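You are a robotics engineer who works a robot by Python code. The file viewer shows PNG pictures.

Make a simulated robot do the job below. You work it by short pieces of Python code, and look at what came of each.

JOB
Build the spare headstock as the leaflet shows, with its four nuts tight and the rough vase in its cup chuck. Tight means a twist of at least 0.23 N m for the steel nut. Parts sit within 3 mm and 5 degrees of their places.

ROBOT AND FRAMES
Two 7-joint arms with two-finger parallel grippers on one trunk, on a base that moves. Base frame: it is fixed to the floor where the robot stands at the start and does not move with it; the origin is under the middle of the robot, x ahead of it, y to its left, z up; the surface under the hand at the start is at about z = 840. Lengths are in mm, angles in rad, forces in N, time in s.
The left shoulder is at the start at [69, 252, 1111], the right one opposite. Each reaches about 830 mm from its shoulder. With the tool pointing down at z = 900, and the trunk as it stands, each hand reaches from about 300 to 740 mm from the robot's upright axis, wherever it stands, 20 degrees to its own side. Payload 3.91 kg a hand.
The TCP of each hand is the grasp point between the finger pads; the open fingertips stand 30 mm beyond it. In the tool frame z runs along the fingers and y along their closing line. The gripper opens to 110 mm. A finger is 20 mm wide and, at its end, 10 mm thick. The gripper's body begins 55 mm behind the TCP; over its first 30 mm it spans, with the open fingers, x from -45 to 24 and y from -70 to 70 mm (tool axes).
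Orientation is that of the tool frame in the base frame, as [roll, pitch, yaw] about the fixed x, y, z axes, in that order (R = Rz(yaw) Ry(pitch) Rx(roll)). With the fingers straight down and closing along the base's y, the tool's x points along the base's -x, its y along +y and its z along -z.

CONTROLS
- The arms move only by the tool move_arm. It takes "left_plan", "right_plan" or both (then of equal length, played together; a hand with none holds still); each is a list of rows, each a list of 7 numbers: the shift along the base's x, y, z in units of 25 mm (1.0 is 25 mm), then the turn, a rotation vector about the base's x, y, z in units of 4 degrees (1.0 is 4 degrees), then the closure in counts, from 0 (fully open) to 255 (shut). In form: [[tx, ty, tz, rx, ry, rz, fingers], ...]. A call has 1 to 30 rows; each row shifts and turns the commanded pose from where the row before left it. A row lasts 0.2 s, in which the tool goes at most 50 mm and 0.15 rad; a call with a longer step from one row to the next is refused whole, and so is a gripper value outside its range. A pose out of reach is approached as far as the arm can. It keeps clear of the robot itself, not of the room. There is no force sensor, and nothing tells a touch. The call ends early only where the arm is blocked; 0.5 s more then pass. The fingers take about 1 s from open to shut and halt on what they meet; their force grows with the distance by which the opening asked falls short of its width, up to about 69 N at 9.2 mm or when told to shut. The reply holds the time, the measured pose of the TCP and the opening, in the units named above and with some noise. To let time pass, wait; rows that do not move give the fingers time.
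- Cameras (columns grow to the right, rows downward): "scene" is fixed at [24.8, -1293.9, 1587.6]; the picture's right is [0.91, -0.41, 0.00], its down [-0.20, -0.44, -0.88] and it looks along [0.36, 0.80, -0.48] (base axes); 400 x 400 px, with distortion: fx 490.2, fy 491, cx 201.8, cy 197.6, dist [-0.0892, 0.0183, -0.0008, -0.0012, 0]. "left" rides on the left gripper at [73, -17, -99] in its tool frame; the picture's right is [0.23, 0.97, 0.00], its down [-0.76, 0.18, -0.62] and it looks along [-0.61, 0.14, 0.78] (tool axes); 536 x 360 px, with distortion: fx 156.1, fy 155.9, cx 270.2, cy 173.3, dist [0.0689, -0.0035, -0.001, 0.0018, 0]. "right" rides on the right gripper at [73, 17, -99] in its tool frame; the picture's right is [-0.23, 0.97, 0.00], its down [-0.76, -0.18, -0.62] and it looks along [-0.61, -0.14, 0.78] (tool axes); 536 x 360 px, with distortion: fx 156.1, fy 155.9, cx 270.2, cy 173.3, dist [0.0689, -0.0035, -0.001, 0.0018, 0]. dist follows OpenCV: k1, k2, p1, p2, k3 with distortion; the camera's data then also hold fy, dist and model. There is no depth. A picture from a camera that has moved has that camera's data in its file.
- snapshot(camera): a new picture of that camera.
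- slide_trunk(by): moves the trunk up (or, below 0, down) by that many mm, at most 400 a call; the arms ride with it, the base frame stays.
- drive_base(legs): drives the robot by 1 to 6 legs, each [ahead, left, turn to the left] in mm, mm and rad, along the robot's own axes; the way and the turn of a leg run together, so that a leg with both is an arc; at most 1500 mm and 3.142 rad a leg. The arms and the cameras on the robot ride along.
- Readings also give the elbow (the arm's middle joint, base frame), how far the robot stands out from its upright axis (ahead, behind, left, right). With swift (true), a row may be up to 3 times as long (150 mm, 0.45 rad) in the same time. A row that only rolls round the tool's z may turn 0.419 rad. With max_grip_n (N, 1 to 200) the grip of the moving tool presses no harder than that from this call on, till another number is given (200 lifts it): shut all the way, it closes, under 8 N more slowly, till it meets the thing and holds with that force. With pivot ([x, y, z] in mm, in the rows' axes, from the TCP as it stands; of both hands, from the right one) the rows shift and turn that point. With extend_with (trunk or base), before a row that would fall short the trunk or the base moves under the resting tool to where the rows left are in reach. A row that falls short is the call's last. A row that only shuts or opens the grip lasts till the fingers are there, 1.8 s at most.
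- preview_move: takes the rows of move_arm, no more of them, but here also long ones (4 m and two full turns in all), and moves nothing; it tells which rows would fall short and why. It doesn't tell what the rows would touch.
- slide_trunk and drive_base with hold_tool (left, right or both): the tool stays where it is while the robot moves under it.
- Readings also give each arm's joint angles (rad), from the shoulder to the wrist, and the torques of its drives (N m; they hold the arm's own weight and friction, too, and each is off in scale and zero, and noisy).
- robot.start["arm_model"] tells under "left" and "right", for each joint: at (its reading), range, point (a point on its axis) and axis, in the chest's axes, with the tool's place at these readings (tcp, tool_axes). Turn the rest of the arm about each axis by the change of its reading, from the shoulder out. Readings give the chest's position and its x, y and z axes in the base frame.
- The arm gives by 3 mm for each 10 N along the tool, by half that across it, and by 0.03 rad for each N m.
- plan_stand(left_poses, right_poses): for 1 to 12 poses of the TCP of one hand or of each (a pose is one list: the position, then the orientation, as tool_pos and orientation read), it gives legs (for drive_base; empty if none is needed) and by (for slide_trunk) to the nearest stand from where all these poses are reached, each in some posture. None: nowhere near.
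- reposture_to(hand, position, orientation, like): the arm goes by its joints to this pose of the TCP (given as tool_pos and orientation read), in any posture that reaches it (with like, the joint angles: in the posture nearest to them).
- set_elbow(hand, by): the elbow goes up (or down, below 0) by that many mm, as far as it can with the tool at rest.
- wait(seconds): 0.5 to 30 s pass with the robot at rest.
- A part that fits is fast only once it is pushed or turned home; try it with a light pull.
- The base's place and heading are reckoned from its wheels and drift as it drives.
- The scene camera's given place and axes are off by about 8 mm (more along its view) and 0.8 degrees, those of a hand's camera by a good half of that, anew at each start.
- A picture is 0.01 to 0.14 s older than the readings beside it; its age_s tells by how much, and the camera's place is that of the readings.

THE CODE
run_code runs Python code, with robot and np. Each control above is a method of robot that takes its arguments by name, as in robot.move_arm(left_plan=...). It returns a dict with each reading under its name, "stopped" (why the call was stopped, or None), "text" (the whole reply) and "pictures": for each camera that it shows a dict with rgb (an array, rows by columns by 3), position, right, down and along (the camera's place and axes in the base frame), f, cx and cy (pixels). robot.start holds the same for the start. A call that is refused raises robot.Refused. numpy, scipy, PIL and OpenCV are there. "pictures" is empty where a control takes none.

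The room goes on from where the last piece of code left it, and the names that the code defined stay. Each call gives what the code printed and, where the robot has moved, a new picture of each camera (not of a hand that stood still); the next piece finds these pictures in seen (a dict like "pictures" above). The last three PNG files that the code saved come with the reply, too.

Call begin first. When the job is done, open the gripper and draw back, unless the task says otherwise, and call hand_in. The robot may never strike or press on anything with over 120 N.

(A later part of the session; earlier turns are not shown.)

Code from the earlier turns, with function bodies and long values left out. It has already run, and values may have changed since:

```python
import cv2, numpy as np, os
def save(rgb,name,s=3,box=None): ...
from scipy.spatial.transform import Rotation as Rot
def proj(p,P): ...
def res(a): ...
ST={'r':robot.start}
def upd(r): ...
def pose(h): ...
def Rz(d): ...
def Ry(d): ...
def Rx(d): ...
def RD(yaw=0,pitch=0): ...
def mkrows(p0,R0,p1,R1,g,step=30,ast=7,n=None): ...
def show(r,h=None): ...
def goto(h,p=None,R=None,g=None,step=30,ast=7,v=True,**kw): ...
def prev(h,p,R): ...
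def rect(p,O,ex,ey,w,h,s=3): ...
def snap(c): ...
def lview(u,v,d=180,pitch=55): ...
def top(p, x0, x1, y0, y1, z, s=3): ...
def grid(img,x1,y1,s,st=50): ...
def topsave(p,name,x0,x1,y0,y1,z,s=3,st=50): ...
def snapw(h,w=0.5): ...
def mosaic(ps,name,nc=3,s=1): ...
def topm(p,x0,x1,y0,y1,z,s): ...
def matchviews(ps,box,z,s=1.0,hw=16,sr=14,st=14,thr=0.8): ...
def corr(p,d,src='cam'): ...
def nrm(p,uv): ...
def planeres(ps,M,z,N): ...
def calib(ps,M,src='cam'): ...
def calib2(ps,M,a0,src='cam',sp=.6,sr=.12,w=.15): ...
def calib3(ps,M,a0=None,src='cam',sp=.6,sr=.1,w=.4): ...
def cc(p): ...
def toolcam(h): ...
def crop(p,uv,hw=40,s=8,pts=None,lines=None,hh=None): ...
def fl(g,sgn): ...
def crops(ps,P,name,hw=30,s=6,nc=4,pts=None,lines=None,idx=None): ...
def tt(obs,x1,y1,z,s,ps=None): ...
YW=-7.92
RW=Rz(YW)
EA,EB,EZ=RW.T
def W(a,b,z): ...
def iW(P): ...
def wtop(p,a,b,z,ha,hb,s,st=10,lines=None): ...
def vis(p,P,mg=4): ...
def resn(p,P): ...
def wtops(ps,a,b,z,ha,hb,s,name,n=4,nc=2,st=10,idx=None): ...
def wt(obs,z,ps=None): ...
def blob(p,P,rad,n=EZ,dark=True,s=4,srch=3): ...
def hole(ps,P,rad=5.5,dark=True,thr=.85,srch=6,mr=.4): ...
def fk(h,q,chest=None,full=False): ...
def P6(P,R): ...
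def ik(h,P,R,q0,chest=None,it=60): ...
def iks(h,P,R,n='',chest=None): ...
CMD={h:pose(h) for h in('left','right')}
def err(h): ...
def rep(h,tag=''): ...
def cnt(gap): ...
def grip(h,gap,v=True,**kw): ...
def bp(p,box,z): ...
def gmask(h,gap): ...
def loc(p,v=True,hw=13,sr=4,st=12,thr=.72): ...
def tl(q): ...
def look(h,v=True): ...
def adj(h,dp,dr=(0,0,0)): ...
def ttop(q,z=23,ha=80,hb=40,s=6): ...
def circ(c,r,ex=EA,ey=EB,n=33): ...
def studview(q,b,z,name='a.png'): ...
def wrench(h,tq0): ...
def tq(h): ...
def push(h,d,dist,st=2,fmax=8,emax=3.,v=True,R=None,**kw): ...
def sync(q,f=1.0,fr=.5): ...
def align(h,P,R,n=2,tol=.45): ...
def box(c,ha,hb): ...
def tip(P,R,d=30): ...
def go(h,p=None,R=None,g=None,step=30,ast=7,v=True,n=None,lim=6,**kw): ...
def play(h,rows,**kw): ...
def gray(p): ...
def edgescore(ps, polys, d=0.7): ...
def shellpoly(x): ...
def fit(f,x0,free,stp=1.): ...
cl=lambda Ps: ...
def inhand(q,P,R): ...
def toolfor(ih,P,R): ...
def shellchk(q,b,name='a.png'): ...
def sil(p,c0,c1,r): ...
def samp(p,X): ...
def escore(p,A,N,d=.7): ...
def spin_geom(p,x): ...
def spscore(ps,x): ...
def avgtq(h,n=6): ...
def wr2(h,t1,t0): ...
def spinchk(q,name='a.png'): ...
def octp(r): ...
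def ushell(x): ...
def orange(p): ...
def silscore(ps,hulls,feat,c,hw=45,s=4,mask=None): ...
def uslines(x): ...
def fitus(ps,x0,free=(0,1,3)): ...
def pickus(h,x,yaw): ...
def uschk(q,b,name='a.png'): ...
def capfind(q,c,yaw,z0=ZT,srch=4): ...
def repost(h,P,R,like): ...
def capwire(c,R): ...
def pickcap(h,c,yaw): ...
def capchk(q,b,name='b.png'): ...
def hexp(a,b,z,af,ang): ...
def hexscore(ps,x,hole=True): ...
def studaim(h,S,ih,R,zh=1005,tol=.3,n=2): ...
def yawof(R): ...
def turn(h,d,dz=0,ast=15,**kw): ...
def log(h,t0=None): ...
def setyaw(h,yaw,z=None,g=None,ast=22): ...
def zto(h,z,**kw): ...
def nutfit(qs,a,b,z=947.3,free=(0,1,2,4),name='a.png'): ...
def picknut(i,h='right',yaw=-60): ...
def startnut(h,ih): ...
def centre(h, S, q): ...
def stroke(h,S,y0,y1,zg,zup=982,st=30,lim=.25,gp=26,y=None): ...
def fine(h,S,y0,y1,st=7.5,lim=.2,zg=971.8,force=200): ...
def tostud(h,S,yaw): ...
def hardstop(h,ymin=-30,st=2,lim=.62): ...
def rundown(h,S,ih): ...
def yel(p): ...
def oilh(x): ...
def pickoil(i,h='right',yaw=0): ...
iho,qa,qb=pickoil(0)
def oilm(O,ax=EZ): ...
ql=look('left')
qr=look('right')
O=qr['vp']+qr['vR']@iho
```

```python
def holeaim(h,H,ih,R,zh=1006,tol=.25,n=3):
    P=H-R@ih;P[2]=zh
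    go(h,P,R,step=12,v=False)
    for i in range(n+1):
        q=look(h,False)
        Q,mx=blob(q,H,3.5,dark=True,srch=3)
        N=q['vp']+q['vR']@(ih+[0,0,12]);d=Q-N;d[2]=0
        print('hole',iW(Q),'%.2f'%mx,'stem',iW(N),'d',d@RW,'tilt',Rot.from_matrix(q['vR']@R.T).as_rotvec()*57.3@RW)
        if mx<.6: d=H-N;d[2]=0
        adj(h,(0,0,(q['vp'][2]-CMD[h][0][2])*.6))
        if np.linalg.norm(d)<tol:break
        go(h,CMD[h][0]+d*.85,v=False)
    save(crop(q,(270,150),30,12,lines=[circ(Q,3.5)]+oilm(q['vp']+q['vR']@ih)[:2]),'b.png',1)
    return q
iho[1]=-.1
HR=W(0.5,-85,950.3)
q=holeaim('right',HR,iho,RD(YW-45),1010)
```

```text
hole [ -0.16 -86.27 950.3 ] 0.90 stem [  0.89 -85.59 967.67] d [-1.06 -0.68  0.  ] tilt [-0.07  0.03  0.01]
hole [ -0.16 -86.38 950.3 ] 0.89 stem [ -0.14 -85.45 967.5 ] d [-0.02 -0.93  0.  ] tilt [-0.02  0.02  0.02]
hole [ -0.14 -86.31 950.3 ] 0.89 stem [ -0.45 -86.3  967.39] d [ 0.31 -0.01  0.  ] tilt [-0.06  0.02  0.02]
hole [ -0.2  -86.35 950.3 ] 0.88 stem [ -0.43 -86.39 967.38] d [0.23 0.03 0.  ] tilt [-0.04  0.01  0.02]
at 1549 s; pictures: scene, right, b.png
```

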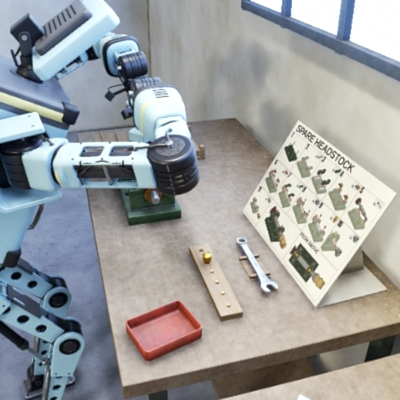

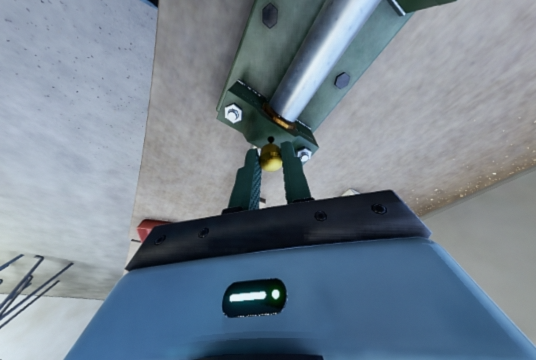

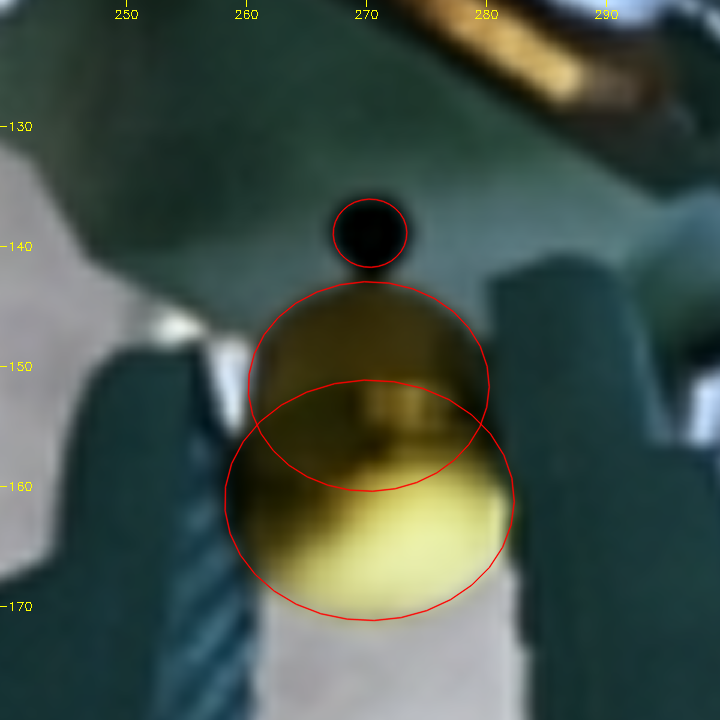

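```python
zto('right',1000)
ok=push('right',-EZ,13.5,1.5,fmax=6,emax=2.8)
q=look('right');ql=look('left');O=q['vp']+q['vR']@iho;print(iW(O))
mosaic([crop(q,(270,150),30,10,lines=oilm(O)[:2]),crop(ql,proj(ql,O)[0],30,10),crop(ql,proj(ql,O)[0],30,10,lines=oilm(O))],'a.png',3)
```

```text
[  0.  -86.4 998.5] err [-0.6 -0.7 -0.8] [-0.2  0.1  0. ] F [0. 0. 0.] M [0. 0. 0.]
  [  0.  -86.4 997. ] err [-1.  -2.4 -0.5] [-0.2  0.1  0. ] F [-0.  -0.3  0. ] M [0.06 0.   0.02]
  [  0.  -86.4 995.5] err [-0.5 -1.4  0.9] [-0.2  0.1  0. ] F [-0.6 -0.4  0.2] M [ 0.07 -0.08  0.02]
  [  0.  -86.4 994. ] err [-1.1 -0.3 -0.8] [-0.2  0.1  0. ] F [ 0.3 -0.1  0.2] M [ 0.12 -0.    0.01]
  [  0.  -86.4 992.5] err [ 0.1 -0.9 -0.9] [-0.2  0.1  0. ] F [ 0.3 -1.5 -0.3] M [ 0.34  0.04 -0.01]
  [  0.  -86.4 991. ] err [-2.  -1.3  0.1] [-0.2  0.1  0. ] F [-0.  -0.6  0.9] M [0.15 0.   0.01]
  [  0.  -86.4 989.5] err [-0.5 -0.8 -0.2] [-0.2  0.1  0. ] F [-0.1  0.8  0. ] M [-0.12 -0.03 -0.04]
  [  0.  -86.4 988. ] err [-0.6 -0.1  0.7] [-0.2  0.1  0. ] F [-0.4  0.1  0.1] M [-0.07  0.01 -0.01]
  [  0.  -86.4 986.5] err [-0.8 -0.1  2.2] [-0.1  0.   0. ] F [ 0.2 -0.8  6.1] M [ 0.03  0.17 -0.02]
  contact
loc n 161 corr [ 0.59  0.94 -0.04  0.01 -0.03  0.07] tool [ -0.17 -86.04 988.11] vis-cmd [-0.21  0.39  1.61] [-0.01 -0.07  0.01] vis-read [ 0.61  0.53 -0.59]
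loc n 76 corr [ 1.12 -0.46  0.01 -0.08 -0.11  0.05] tool [  23.52  116.58 1024.24] vis-cmd [-1.48  1.58 -0.76] [-0.13 -0.3   0.4 ] vis-read [ 0.35  0.1  -0.16]
[ -0.33 -85.99 957.2 ]
at 1557 s; pictures: scene, right, a.png
```

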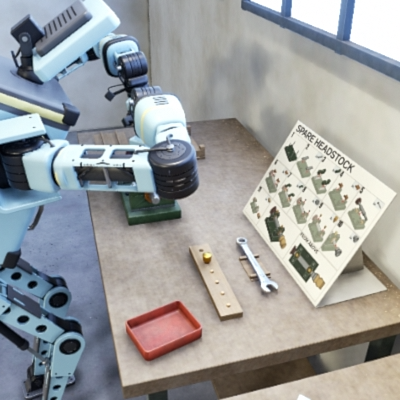

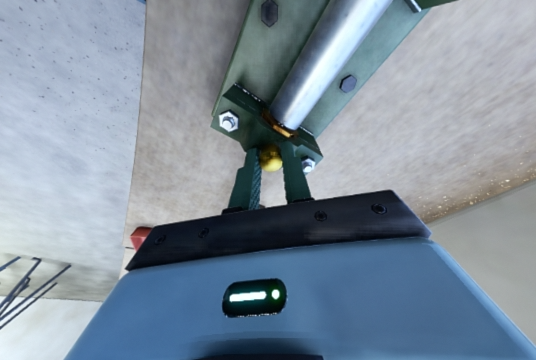

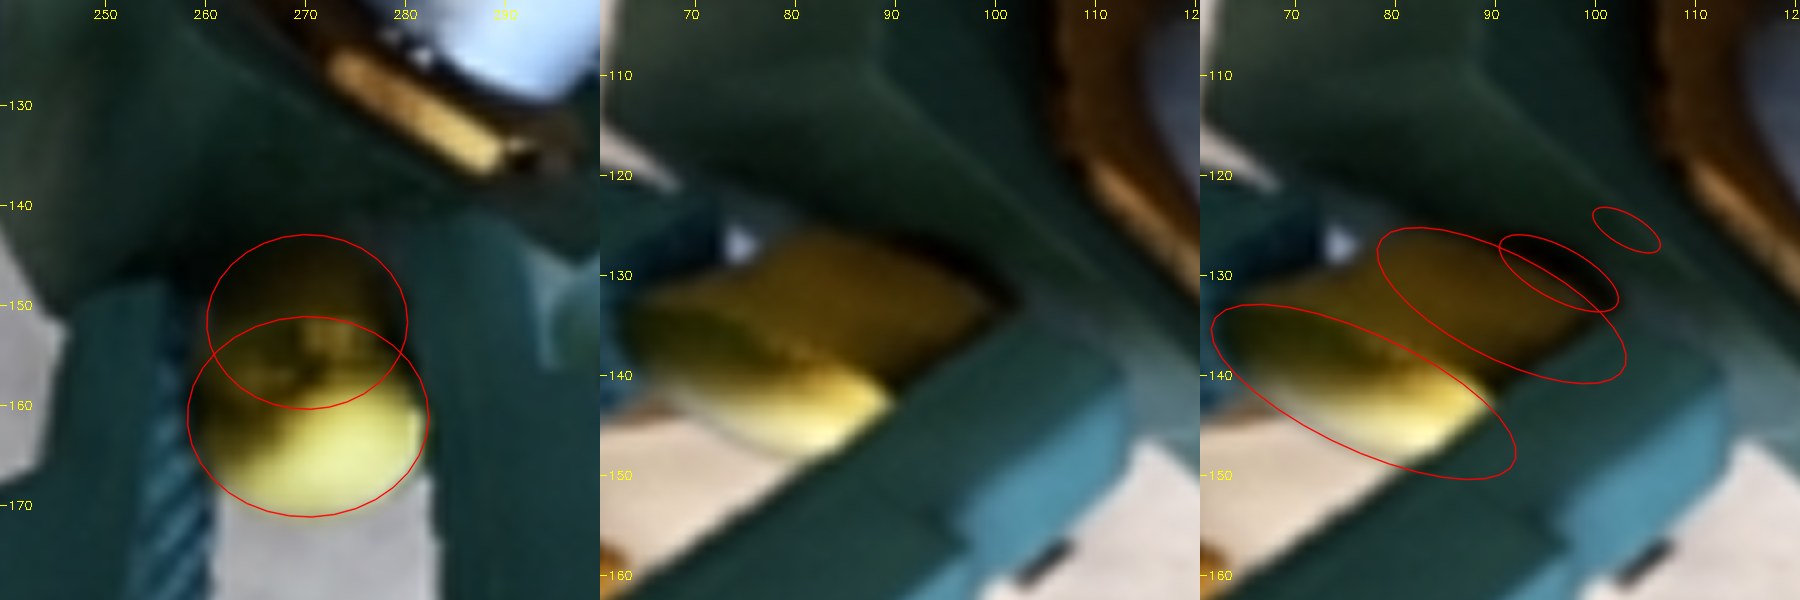

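```python
zto('right',989.5);t0=avgtq('right') if False else tq('right')
for z in (987,985.5,984,983,986,988.5,990,991,992):
    zto('right',z);q=look('right',False);print(z,'vis z %.2f'%iW(q['vp'])[2],'F',wrench('right',t0)[:3].round(1))
ql=look('left',False);O=q['vp']+q['vR']@iho
mosaic([crop(q,(270,150),30,10,lines=oilm(O)[:2]),crop(ql,proj(ql,O)[0],30,10)],'a.png',3)
```

```text
987 vis z 988.07 F [-1.  -1.5  6.5]
985.5 vis z 988.04 F [-0.5 -1.3  8.8]
984 vis z 988.04 F [ 0.   1.1 12.7]
983 vis z 988.05 F [-1.1 -2.  15.7]
986 vis z 988.01 F [-0.1  1.1  9.2]
988.5 vis z 988.00 F [-0.9  0.5  4. ]
990 vis z 988.03 F [-0.7  3.1 -2.5]
991 vis z 991.12 F [-0.1  1.9  3.9]
992 vis z 991.52 F [-1.  -2.5  3.5]
at 1583 s; pictures: scene, right, a.png
```

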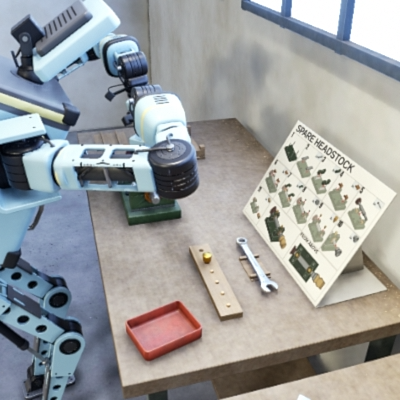

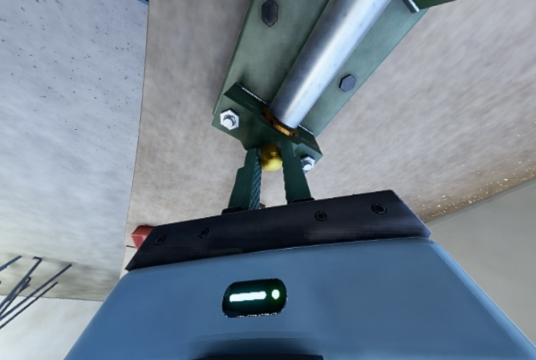

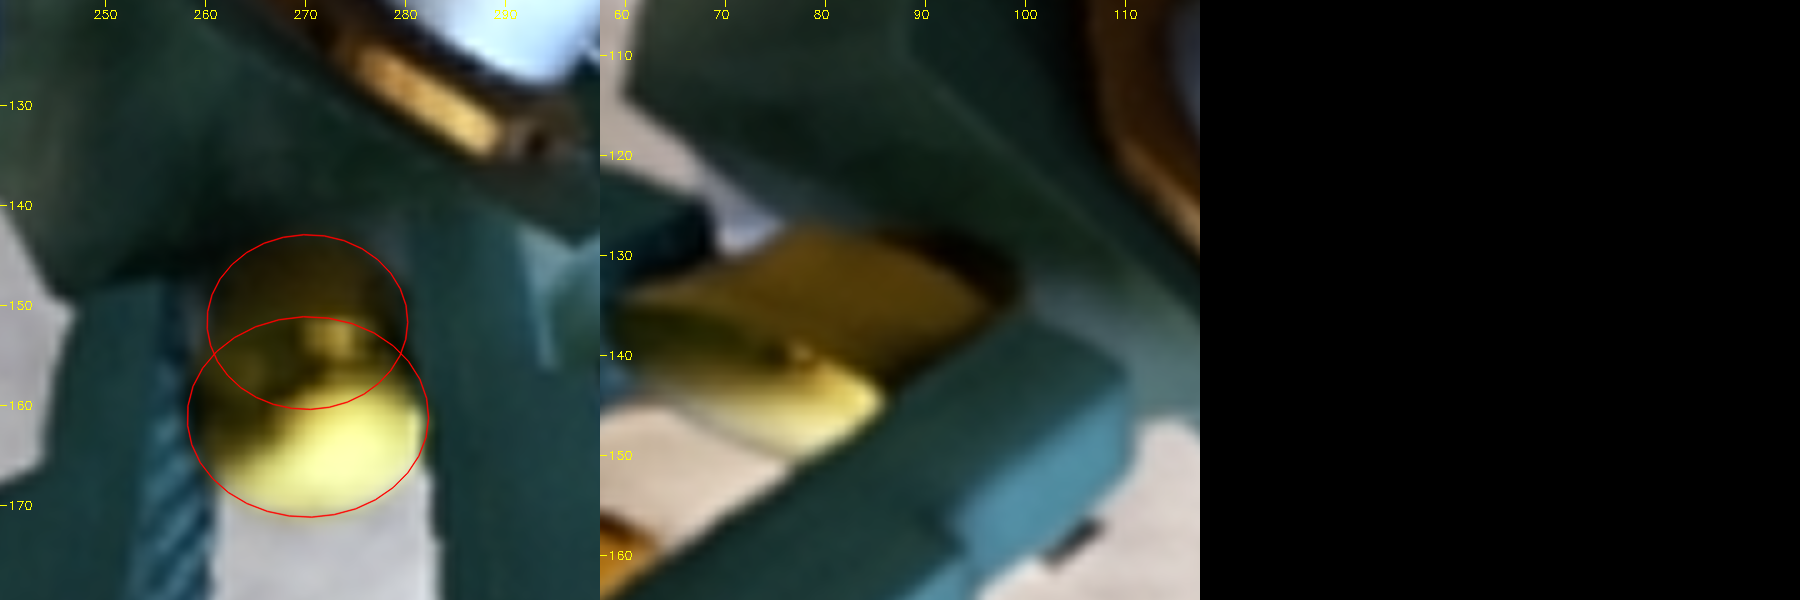

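```python
t0=tq('right')
for z in (989.5,988.5,987,985,983,986,988,989.2,988):
    zto('right',z);q=look('right',False);print(z,'vis z %.2f'%iW(q['vp'])[2],'F',wrench('right',t0)[:3].round(1))
grip('right',40);zto('right',1020)
q=look('right');ql=look('left',False);O=W(-.2,-86,957.2)
mosaic([crop(q,proj(q,O)[0],30,10,lines=oilm(O)[:2]),crop(ql,proj(ql,O)[0],30,10,lines=oilm(O)[:2])],'a.png',3)
```

```text
989.5 vis z 989.42 F [-0.3  0.4  0.9]
988.5 vis z 988.37 F [-0.4  0.9  1. ]
987 vis z 988.06 F [-0.3 -0.5  2.6]
985 vis z 987.96 F [-1.6 -0.7  7.8]
983 vis z 987.89 F [-0.  -0.5 12.8]
986 vis z 987.80 F [0.1 0.3 5.6]
988 vis z 987.91 F [-0.2 -0.8  0.6]
989.2 vis z 989.18 F [-0.4 -0.3  0.6]
988 vis z 988.02 F [-1.   1.1  0.1]
 r [ -0.8 -86.6 987.3] err [-0.8 -0.1 -0.7] [-0.19  0.02  0.  ] gap 40.7 q [ 2.14  0.73 -1.41  2.23 -1.41  1.7  -0.7 ] tq [14.72, -0.18, 6.55, -0.87, -0.05, -0.11, 0.11] 
loc n 189 corr [ 1.62 -0.16 -0.04 -0.08 -0.03  0.02] tool [  -0.45  -86.22 1019.77] vis-cmd [-0.49  0.22 -0.23] [-0.09 -0.01  0.01] vis-read [-0.39  0.45  0.57]
at 1609 s; pictures: scene, right, a.png
```

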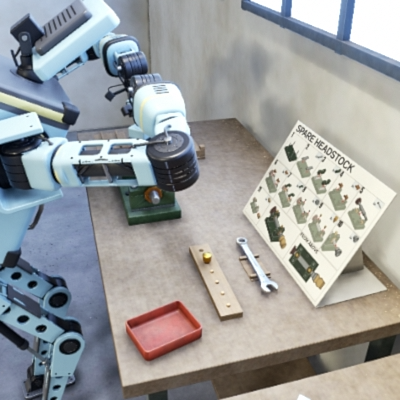

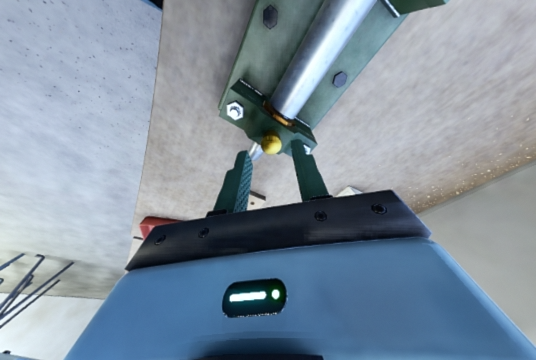

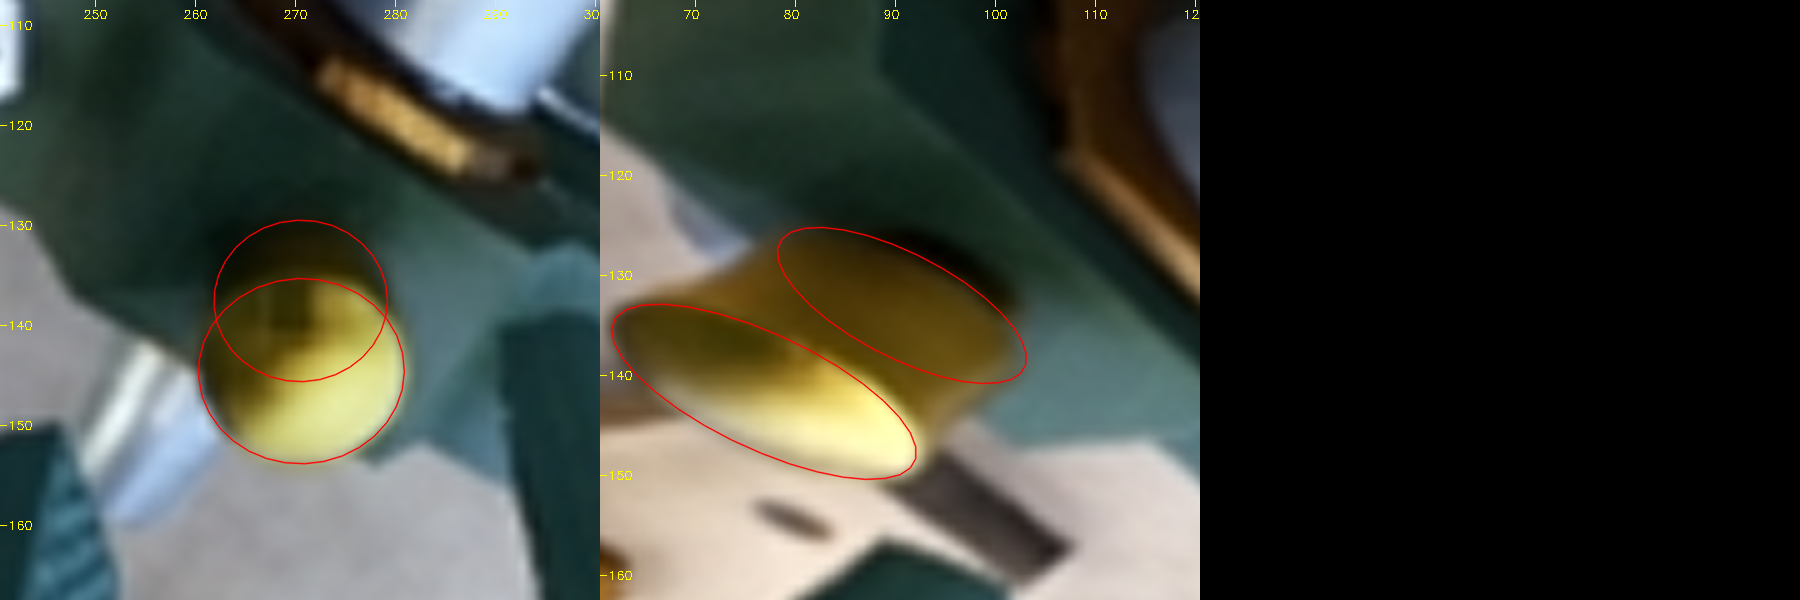

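```python
def ztest(h,zs,t0=None):
    for z in zs:
        zto(h,z);q=look(h,False)
        if t0 is None:t0=tq(h)
        print(z,'vis',iW(q['vp']),'F',wrench(h,t0)[:3].round(1))
    return q
zto('right',1000);zto('right',988.2);q=look('right');go('right',g=255,max_grip_n=25)
q=ztest('right',(988.2,989.4,992,1003))
q=ztest('right',(996,992,989,986.5,984.5,983,986,988,989.2,988))
```

```text
loc n 170 corr [ 1.44 -0.1   0.59 -0.04 -0.04  0.02] tool [ -0.64 -86.21 987.95] vis-cmd [-0.68  0.22 -0.25] [-0.06  0.01  0.01] vis-read [ 0.51  0.6  -0.95]
 r [ -0.8 -86.4 989. ] err [-0.8  0.1  0.8] [-0.19  0.02  0.  ] gap 21.4 q [ 2.13  0.73 -1.42  2.23 -1.41  1.7  -0.7 ] tq [14.48, -0.6, 6.65, -1.11, 0.02, -0.07, 0.13] 
988.2 vis [ -0.31 -85.9  988.08] F [0. 0. 0.]
989.4 vis [ -0.36 -85.83 988.1 ] F [-0.6  0.3 -2.8]
992 vis [ -0.13 -85.76 991.4 ] F [-0.4 -0.9 -0.5]
1003 vis [  -0.31  -86.31 1002.73] F [-1.5 -1.2 -0.9]
996 vis [ -0.25 -86.48 995.64] F [0. 0. 0.]
992 vis [ -0.15 -86.09 991.67] F [-0.3  2.2 -0.1]
989 vis [ -0.12 -86.15 988.6 ] F [ 0.1 -1.  -0.6]
986.5 vis [ -0.32 -85.9  988.09] F [-0.6 -0.9  4.9]
984.5 vis [ -0.28 -85.87 988.1 ] F [-1.  -2.3  8.8]
983 vis [ -0.42 -85.69 988.  ] F [-0.9 -2.1 11.9]
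986 vis [ -0.41 -85.66 987.99] F [-0.3 -1.   4.8]
988 vis [ -0.29 -85.85 987.98] F [ 0.1 -0.1  0.1]
989.2 vis [ -0.28 -85.9  988.02] F [-0.3 -0.3 -1.4]
988 vis [ -0.25 -85.89 988.02] F [ 0.4 -0.4 -0.2]
at 1641 s; pictures: scene, right
```

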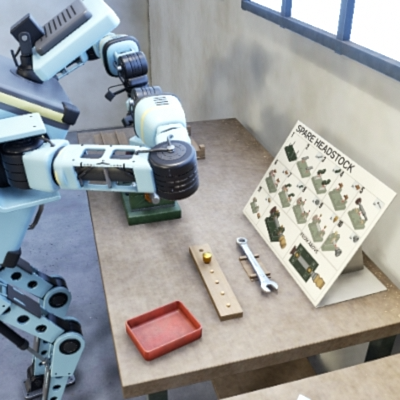

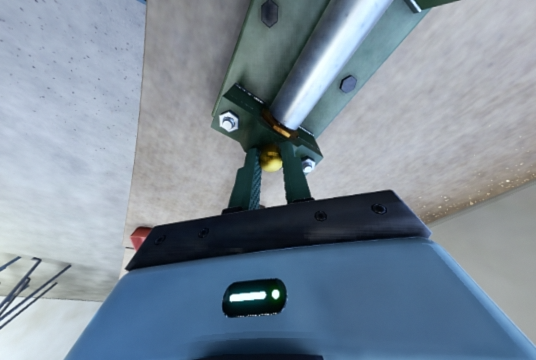

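```python
zto('right',985);zto('right',987.3);grip('right',40);zto('right',1000);zto('right',1040)
go('left',W(110,330,1080),RD(YW+10),lim=9,v=False)
go('right',W(80,-354,1030),RD(YW),lim=9,v=False)
iho,qa,qb=pickoil(1);iho[1]=-.1
```

```text
r [ -1.8 -88.7 986.3] err [-1.8 -2.3 -1. ] [ 0.11 -0.02  0.  ] gap 40.3 q [ 2.12  0.73 -1.41  2.24 -1.42  1.7  -0.7 ] tq [14.52, 0.08, 6.59, -0.71, -0.04, -0.05, 0.14] 
loc n 92 corr [ 0.85  0.9   1.35  0.02 -0.02  0.03] tool [  78.38 -352.97  950.07] vis-cmd [-1.76  1.17  0.07] [-0.15  0.02 -0.11] vis-read [0.03 1.25 1.17]
loc n 76 corr [ 0.98  0.52  0.33 -0.   -0.04 -0.13] tool [  79.91 -353.37  920.12] vis-cmd [-0.23  0.77  0.12] [-0.16  0.05 -0.1 ] vis-read [-0.72  1.24  0.62]
loc n 74 corr [ 0.5   0.87 -0.25 -0.04  0.02 -0.  ] tool [  80.5  -355.01  920.03] vis-cmd [ 0.36 -0.88  0.03] [ 0.35 -0.07 -0.12] vis-read [-0.53  2.47 -0.57]
oiler [  80.34 -354.17  864.    881.     10.4     2.  ] -10.060376640524034
in hand [ 0.88 -0.07 30.42] -18.909270842365654 [  80.85 -354.15  894.42]
 r [  80.3 -356.7  893.7] err [ 0.3 -3.4 -0.8] [ 0.32 -0.11 -0.14] gap 21.3 q [ 1.83  1.4  -1.38  1.99 -1.63  1.53 -2.41] tq [10.78, 3.12, 7.4, 0.53, 0.0, -0.04, 0.07] 
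  [  80.  -353.3  897.5] err [ 1.1 -2.8 -1. ] [ 0.3 -0.1 -0.1] F [0. 0. 0.] M [0. 0. 0.]
  [  80.  -353.3  900.5] err [ 1.1 -2.5  0.1] [ 0.3 -0.1 -0.1] F [-0.  -0.5 -0.4] M [0.07 0.03 0.03]
  [  80.  -353.3  903.5] err [ 1.6 -2.1 -0.8] [ 0.3 -0.1 -0.1] F [ 0.7 -0.8 -0.2] M [0.14 0.15 0.02]
  [  80.  -353.3  906.5] err [ 0.9 -2.3 -0.7] [ 0.3 -0.1 -0.1] F [ 0.6 -0.4  0. ] M [ 0.12  0.09 -0.01]
  [  80.  -353.3  909.5] err [ 0.6 -3.7 -0.9] [ 0.3 -0.1 -0.1] F [-1.9 -2.1  0.2] M [ 0.44 -0.36  0.02]
  [  80.  -353.3  912.5] err [ 1.5 -2.4  0.2] [ 0.3 -0.1 -0.1] F [-2.2 -1.5 -0.2] M [ 0.29 -0.41 -0.  ]
  [  80.  -353.3  915.5] err [ 1.4 -2.3 -2. ] [ 0.3 -0.1 -0.1] F [ 0.2 -0.9 -0.5] M [0.19 0.01 0.01]
at 1666 s; pictures: scene, right, left, a.png
```

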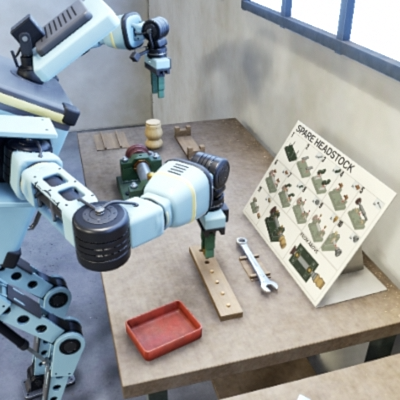

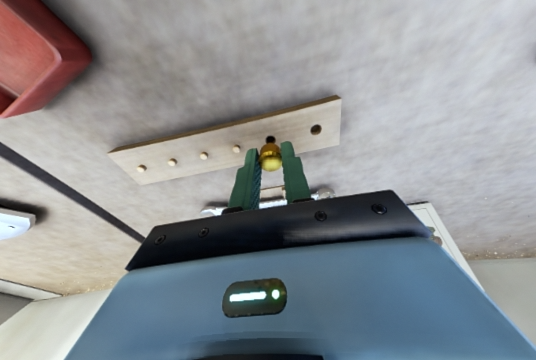

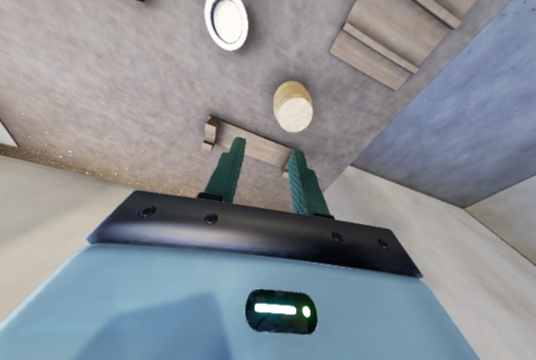

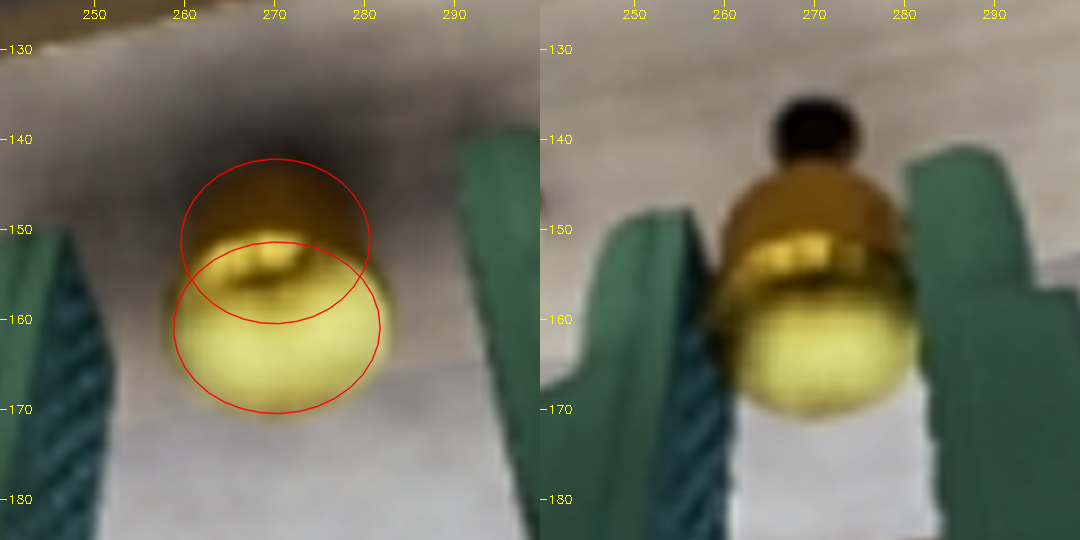

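```python
iho[0]=.5
zto('right',1055);go('right',W(40,-100,1055),RD(YW),lim=9,v=False);go('right',W(0,85,1055),RD(YW-20),lim=9)
sync(look('right'),1,.7)
HL=W(0,84.8,950.3)
q=holeaim('right',HL,iho,RD(YW-20),1010)
```

```text
r [   1.3   83.2 1052.7] err [ 1.3 -1.8 -2.3] [ 0.23 -0.14  0.21] gap 21.3 q [ 2.37  0.2  -1.47  1.77 -1.27  1.66 -1.06] tq [16.47, 1.65, 7.28, -1.37, -0.14, -0.18, 0.1] 
loc n 50 corr [ 1.73 -0.2  -0.41  0.   -0.14  0.06] tool [   1.53   82.67 1053.21] vis-cmd [ 1.53 -2.33 -1.79] [ 0.23 -0.24  0.17] vis-read [-0.21  0.78  1.11]
hole [  0.19  85.32 950.3 ] 0.94 stem [  0.1   84.98 968.61] d [0.09 0.34 0.  ] tilt [ 0.18 -0.21  0.14]
hole [  0.29  85.18 950.3 ] 0.94 stem [  0.18  84.82 968.72] d [0.1  0.36 0.  ] tilt [ 0.18 -0.2   0.13]
hole [  0.12  85.26 950.3 ] 0.91 stem [  0.41  85.76 968.53] d [-0.29 -0.5   0.  ] tilt [ 0.19 -0.21  0.14]
hole [  0.25  85.19 950.3 ] 0.93 stem [  0.19  84.74 968.38] d [0.06 0.46 0.  ] tilt [ 0.22 -0.18  0.14]
at 1680 s; pictures: scene, right, b.png
```

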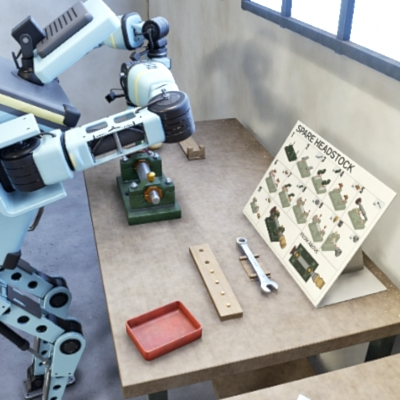

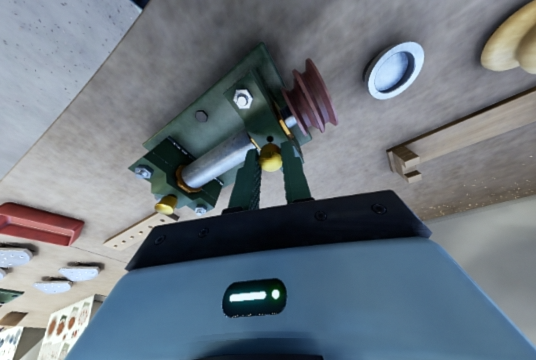

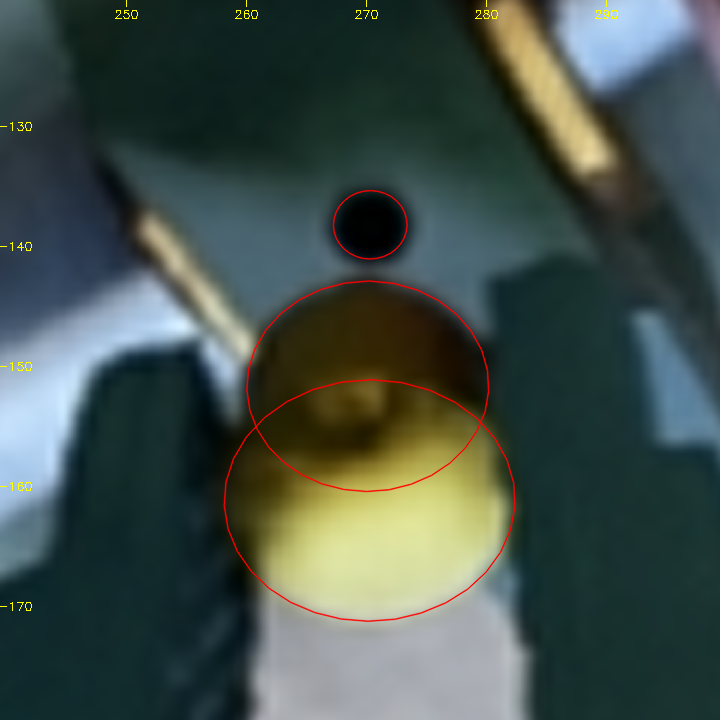

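```python
zto('right',1000);q=look('right');print(iW(q['vp']+q['vR']@(iho+[0,0,12])))
ok=push('right',-EZ,15,1.5,fmax=6,emax=2.8)
q=look('right');O=q['vp']+q['vR']@iho;print(iW(O))
mosaic([crop(q,(270,150),30,10,lines=oilm(O)[:2])],'a.png',1)
```

```text
loc n 76 corr [-0.07 -0.22  0.63 -0.   -0.03  0.02] tool [   1.06   85.48 1000.56] vis-cmd [0.59 0.2  0.56] [ 0.21 -0.16  0.15] vis-read [ 0.59 -0.37  0.96]
[  0.67  85.71 958.14]
  [  0.5  85.3 998.5] err [-0.5 -0.6 -0.9] [ 0.1 -0.1  0.2] F [0. 0. 0.] M [0. 0. 0.]
  [  0.5  85.3 997. ] err [1.2 0.  0.5] [ 0.1 -0.1  0.2] F [0.  0.2 0. ] M [-0.04 -0.02  0.01]
  [  0.5  85.3 995.5] err [ 0.4  0.7 -1. ] [ 0.1 -0.2  0.2] F [-0.9  0.5 -0.5] M [ 0.04 -0.25 -0.08]
  [  0.5  85.3 994. ] err [ 0.2 -0.8 -0.6] [ 0.1 -0.1  0.2] F [ 0.1 -0.4  0.3] M [0.09 0.03 0.01]
  [  0.5  85.3 992.5] err [-0.2 -0.8 -1.5] [ 0.1 -0.2  0.2] F [ 0.4 -2.1  0.4] M [0.31 0.07 0.02]
  [  0.5  85.3 991. ] err [ 1.2 -1.9 -0.2] [ 0.1 -0.2  0.2] F [0.2 0.9 0.4] M [-0.23 -0.01 -0.03]
  [  0.5  85.3 989.5] err [-0.2 -1.1 -0.4] [ 0.1 -0.2  0.2] F [-0.1 -0.3  0.4] M [ 0.07 -0.05  0.01]
  [  0.5  85.3 988. ] err [0.3 1.  0.5] [ 0.1 -0.2  0.2] F [-0.2  0.2  0.5] M [-0.03 -0.04 -0.03]
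  [  0.5  85.3 986.5] err [0.4 0.7 1.6] [ 0.1 -0.2  0.1] F [ 3.8 -0.7  2.5] M [0.04 0.25 0.07]
  [  0.5  85.3 985. ] err [0.4 0.7 3. ] [ 0.2 -0.2  0.1] F [ 1.5 -1.8  6.3] M [ 0.06 -0.08 -0.01]
  contact
loc n 75 corr [ 0.91 -0.87  0.11 -0.03 -0.05 -0.01] tool [  0.78  85.26 987.69] vis-cmd [ 0.31 -0.02  2.69] [ 0.18 -0.36  0.12] vis-read [-0.08 -0.75 -0.31]
[  0.46  85.43 957.26]
at 1688 s; pictures: scene, right, a.png
```

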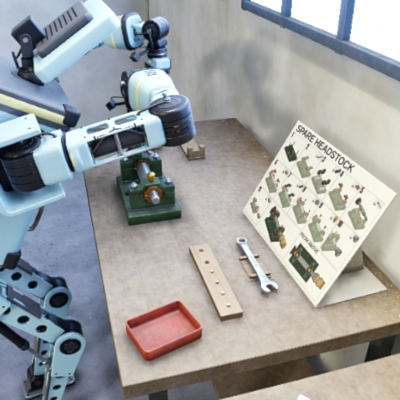

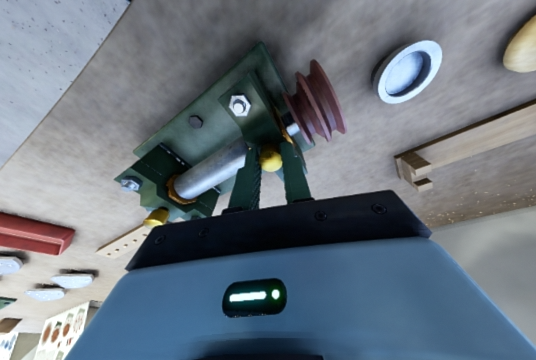

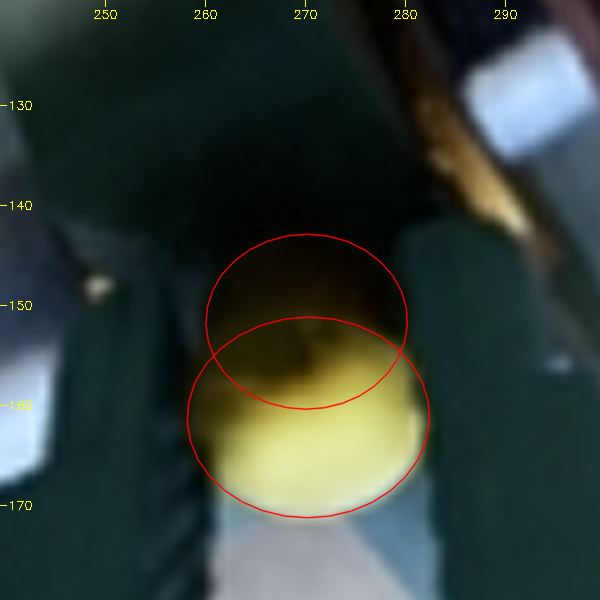

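```python
q=ztest('right',(987.3,984.5,982.5,985.5,987.3,988.5,987.2))
```

```text
987.3 vis [  0.71  85.17 987.65] F [0. 0. 0.]
984.5 vis [  0.68  85.17 987.69] F [ 2.6 -1.8  6.1]
982.5 vis [  0.69  85.35 987.64] F [ 3.1 -1.4 10.2]
985.5 vis [  0.67  85.17 987.63] F [ 3.2 -0.5  3.8]
987.3 vis [  0.67  85.38 987.66] F [ 3.4 -0.9 -1. ]
988.5 vis [  0.65  85.19 987.63] F [ 3.9 -0.4 -2.7]
987.2 vis [  0.62  85.33 987.66] F [ 2.8 -2.5 -0.8]
at 1706 s; pictures: scene
```

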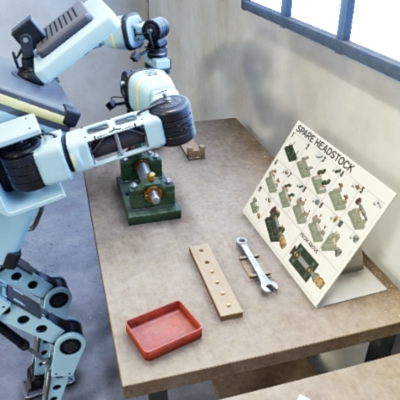

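```python
zto('right',985);zto('right',987);grip('right',40);zto('right',1000);zto('right',1050)
q=look('right');O=W(.5,85.3,957.2);im0=crop(q,proj(q,O)[0],30,8,lines=oilm(O)[:2])
go('right',W(30,-230,1050),RD(YW),lim=9,g=0)
CV=[]
go('left',W(70,280,1030),RD(YW+10),lim=9,g=0);CV.append(look('left'));sync(CV[-1],1,.7)
go('left',W(45,240,985),RD(YW+0),lim=9);CV.append(look('left'))
mosaic([im0]+[crop(q,proj(q,W(40,238,865))[0],40,6) for q in CV],'a.png',3)
```

```text
r [ -1.9  85.5 988. ] err [-2.4  0.2  1. ] [-0.23 -0.04  0.1 ] gap 40.4 q [ 2.27  0.19 -1.56  1.83 -1.38  1.57 -1.02] tq [17.2, 0.32, 7.4, -1.31, 0.03, 0.03, 0.09] 
loc n 49 corr [ 1.32 -0.32 -0.28 -0.04 -0.07  0.1 ] tool [   0.61   84.97 1050.55] vis-cmd [ 0.14 -0.31  0.55] [-0.17 -0.09  0.14] vis-read [-0.34 -0.34  1.35]
 r [  29.7 -230.9 1049.3] err [-0.3 -0.9 -0.7] [ 0.32 -0.06 -0.08] gap 109.9 q [ 2.24  1.15 -1.35  2.18 -1.28  1.83 -1.92] tq [12.01, -1.38, 5.97, -1.1, -0.13, 0.01, 0.18] 
 l [  68.4  281.3 1028.8] err [-1.6  1.3 -1.2] [-0.04 -0.3   0.36] gap 109.9 q [ 2.41  0.74 -1.72  1.79 -1.31  1.6  -2.06] tq [17.04, -1.49, 8.05, -2.51, 0.21, 0.07, 0.12] 
loc n 176 corr [ 1.03  0.56  0.44 -0.01 -0.05  0.03] tool [  69.04  281.14 1029.51] vis-cmd [-0.96  1.14 -0.49] [-0.12 -0.11  0.32] vis-read [ 0.57 -0.35  0.31]
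 l [ 44.3 240.4 984.5] err [-0.7  0.4 -0.5] [ 0.09 -0.23  0.09] gap 109.9 q [ 2.37  0.7  -1.75  1.92 -1.36  1.51 -2.08] tq [16.7, -0.86, 7.61, -1.81, 0.08, -0.04, 0.2] 
loc n 136 corr [ 0.5  -0.07  0.41 -0.09 -0.02  0.05] tool [ 45.05 240.09 985.33] vis-cmd [0.05 0.09 0.33] [ 0.02 -0.15  0.09] vis-read [ 0.67 -0.39  0.83]
at 1722 s; pictures: scene, right, left, a.png
```

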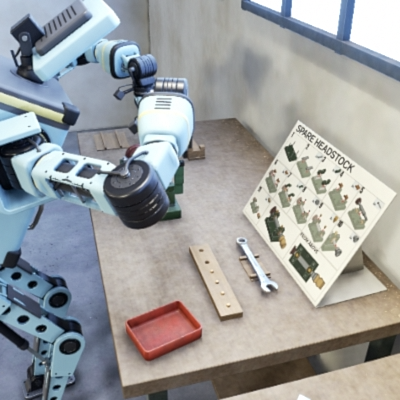

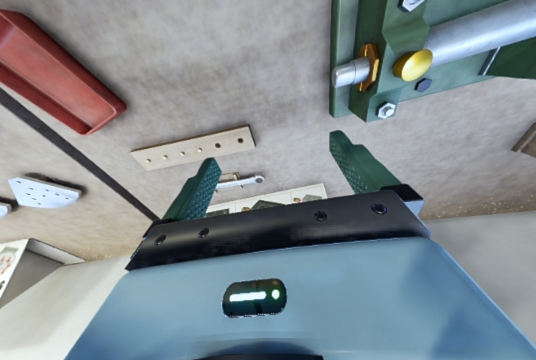

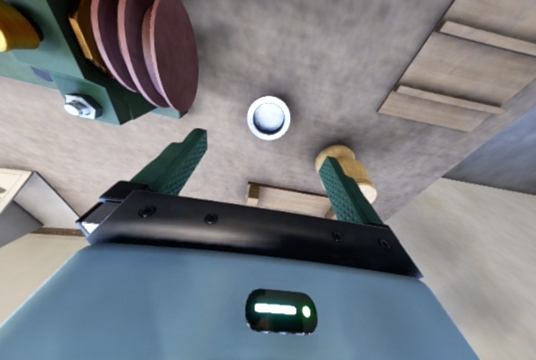

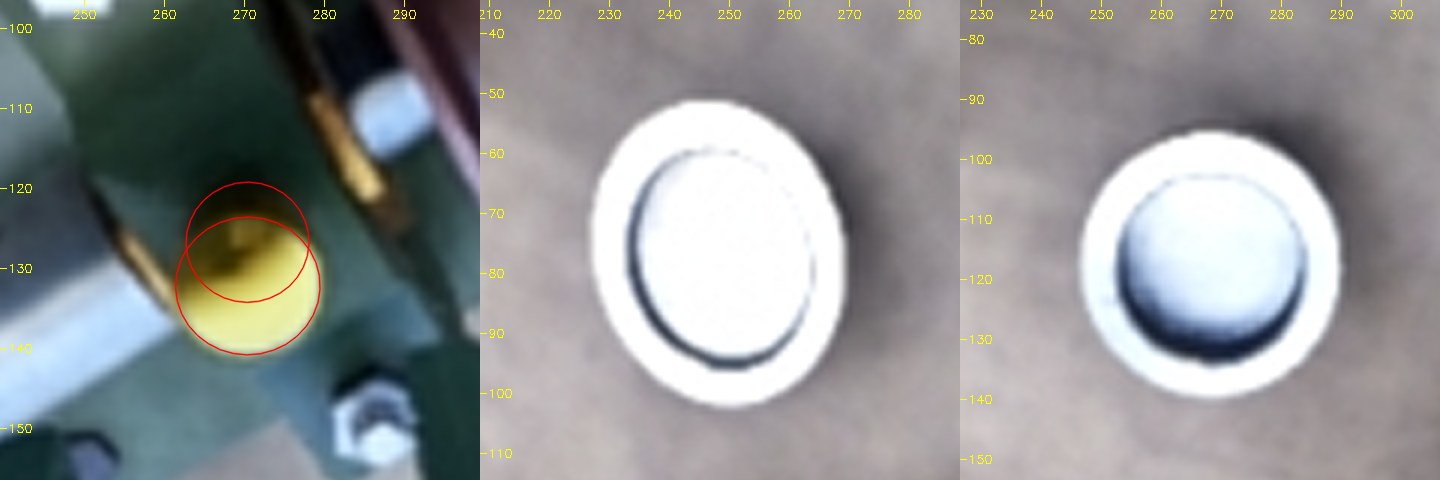

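```python
zto('left',1030)
am=robot.start['arm_model']['right']
print(am if len(str(am))<2500 else str(am)[:2500])
for h in('left','right'):
    p,R,pts,ax=fk(h,ST['r'][h+'_joint angles'],full=True);print(h,np.round([iW(x) for x in pts]),iW(p),[round(float((p-x)@R[:,2])) for x in pts])
print({k:v for k,v in ST['r'].items() if 'chest' in k or 'stands' in k})
```

```text
{'at': [0.24888, 2.51135, 0.8594, 1.83521, -0.60092, 1.62333, -2.29999], 'range': [[-1.15192, 2.96706], [-0.40143, 2.56563], [-2.56563, 2.56563], [0.03491, 2.51327], [-2.86234, 2.86234], [-2.00713, 2.00713], [-3.00197, 3.00197]], 'point': [[20.0, -182.0, 0.0], [20.0, -252.0, 0.0], [0.1, -310.8, 78.2], [-30.5, -429.8, 278.4], [22.5, -368.9, 341.9], [138.8, -213.3, 418.8], [165.5, -213.3, 370.7]], 'axis': [[0.0, -1.0, 0.0], [-0.9692, 0.0, -0.2463], [-0.199, -0.5894, 0.783], [-0.8289, 0.5275, 0.1864], [0.5567, 0.7447, 0.3682], [-0.6523, 0.6663, -0.3612], [0.4844, 0.0, -0.8748]], 'slides': [False, False, False, False, False, False, False], 'tcp': [230.9, -213.3, 252.6], 'tool_axes': [[-0.8748, 0.0, -0.4844], [0.0, 1.0, 0.0], [0.4844, 0.0, -0.8748]]}
left [[-357.  196. 1114.]
 [-366.  266. 1114.]
 [-304.  339. 1141.]
 [-136.  489. 1207.]
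 [ -61.  419. 1217.]
 [  44.  239. 1221.]
 [  44.  239. 1166.]] [  44.4   239.24 1030.88] [84, 84, 111, 176, 186, 190, 135]
right [[-306. -164. 1114.]
 [-297. -233. 1114.]
 [-244. -318. 1121.]
 [ -98. -500. 1149.]
 [ -39. -422. 1184.]
 [  29. -233. 1240.]
 [  29. -233. 1185.]] [  28.66 -232.6  1049.84] [64, 64, 71, 100, 134, 190, 135]
{'stands out': [520.0, 299.0, 508.0, 613.0], 'chest position': [50.7, -1.2, 1123.8], 'chest axes': [[0.8766, 0.0, -0.4813], [0.0, 1.0, 0.0001], [0.4813, 0.0, 0.8766]]}
at 1724 s; pictures: scene, left
```

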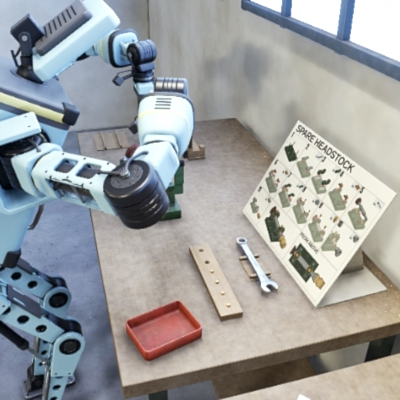

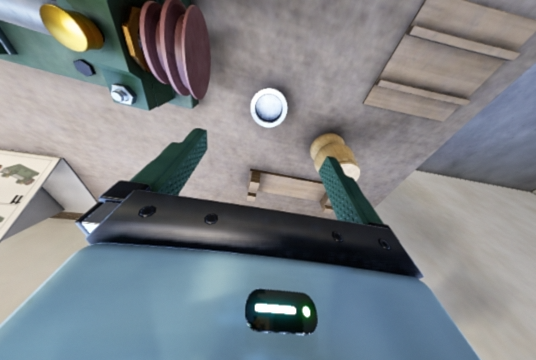

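```python
CV.append(look('left'))
go('left',W(70,290,1030),RD(YW),g=cnt(15),lim=9,v=False)
P=W(60,285,965);R=RD(YW-5,38);iks('left',P,R)
go('left',W(70,290,1010),R,lim=9,v=False);go('left',W(70,285,950),R,lim=9);CV.append(look('left'))
go('left',W(70,290,1010),R,lim=9,v=False)
go('left',W(70,300,1010),RD(YW+90,15),lim=9);CV.append(look('left'))
mosaic([crop(q,proj(q,c)[0],45,6) for c in (W(40,238,865),W(95,365,895)) for q in CV[2:]],'a.png',3)
```

```text
loc n 161 corr [ 0.86  0.01  0.87 -0.05 -0.01  0.01] tool [  44.7   240.52 1030.22] vis-cmd [-0.3   0.52  0.22] [ 0.06 -0.18  0.11] vis-read [ 0.54 -0.14 -1.18]
 left [ 2.06  1.04 -1.56  2.32 -2.17  1.27 -2.  ] marg 0.19 elbow [ 262.  523. 1113.]
 l [ 69.3 284.9 950.2] err [-0.7 -0.1  0.2] [-0.06  0.19  0.11] gap 15.4 q [ 2.21  1.01 -1.77  2.29 -2.19  1.17 -1.93] tq [14.22, -0.36, 7.62, 0.03, -0.31, -0.21, 0.11] 
loc n 159 corr [ 0.97 -0.23  1.23 -0.06  0.02  0.02] tool [ 70.5  284.32 950.37] vis-cmd [ 0.5  -0.68  0.37] [-0.04  0.14  0.19] vis-read [ 1.4  -0.59 -0.03]
 l [  70.2  300.7 1010.2] err [0.2 0.7 0.2] [0.07 0.36 0.16] gap 15.4 q [ 2.29  0.68 -1.67  1.8  -1.53  1.8  -0.61] tq [18.29, -0.27, 8.23, -1.07, -0.13, 0.17, 0.15] 
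loc n 94 corr [-0.36  0.26  0.38  0.04  0.01  0.06] tool [  70.57  300.07 1010.33] vis-cmd [0.57 0.07 0.33] [ 0.18  0.24 -0.05] vis-read [ 0.53 -0.61  0.13]
at 1733 s; pictures: scene, left, a.png
```

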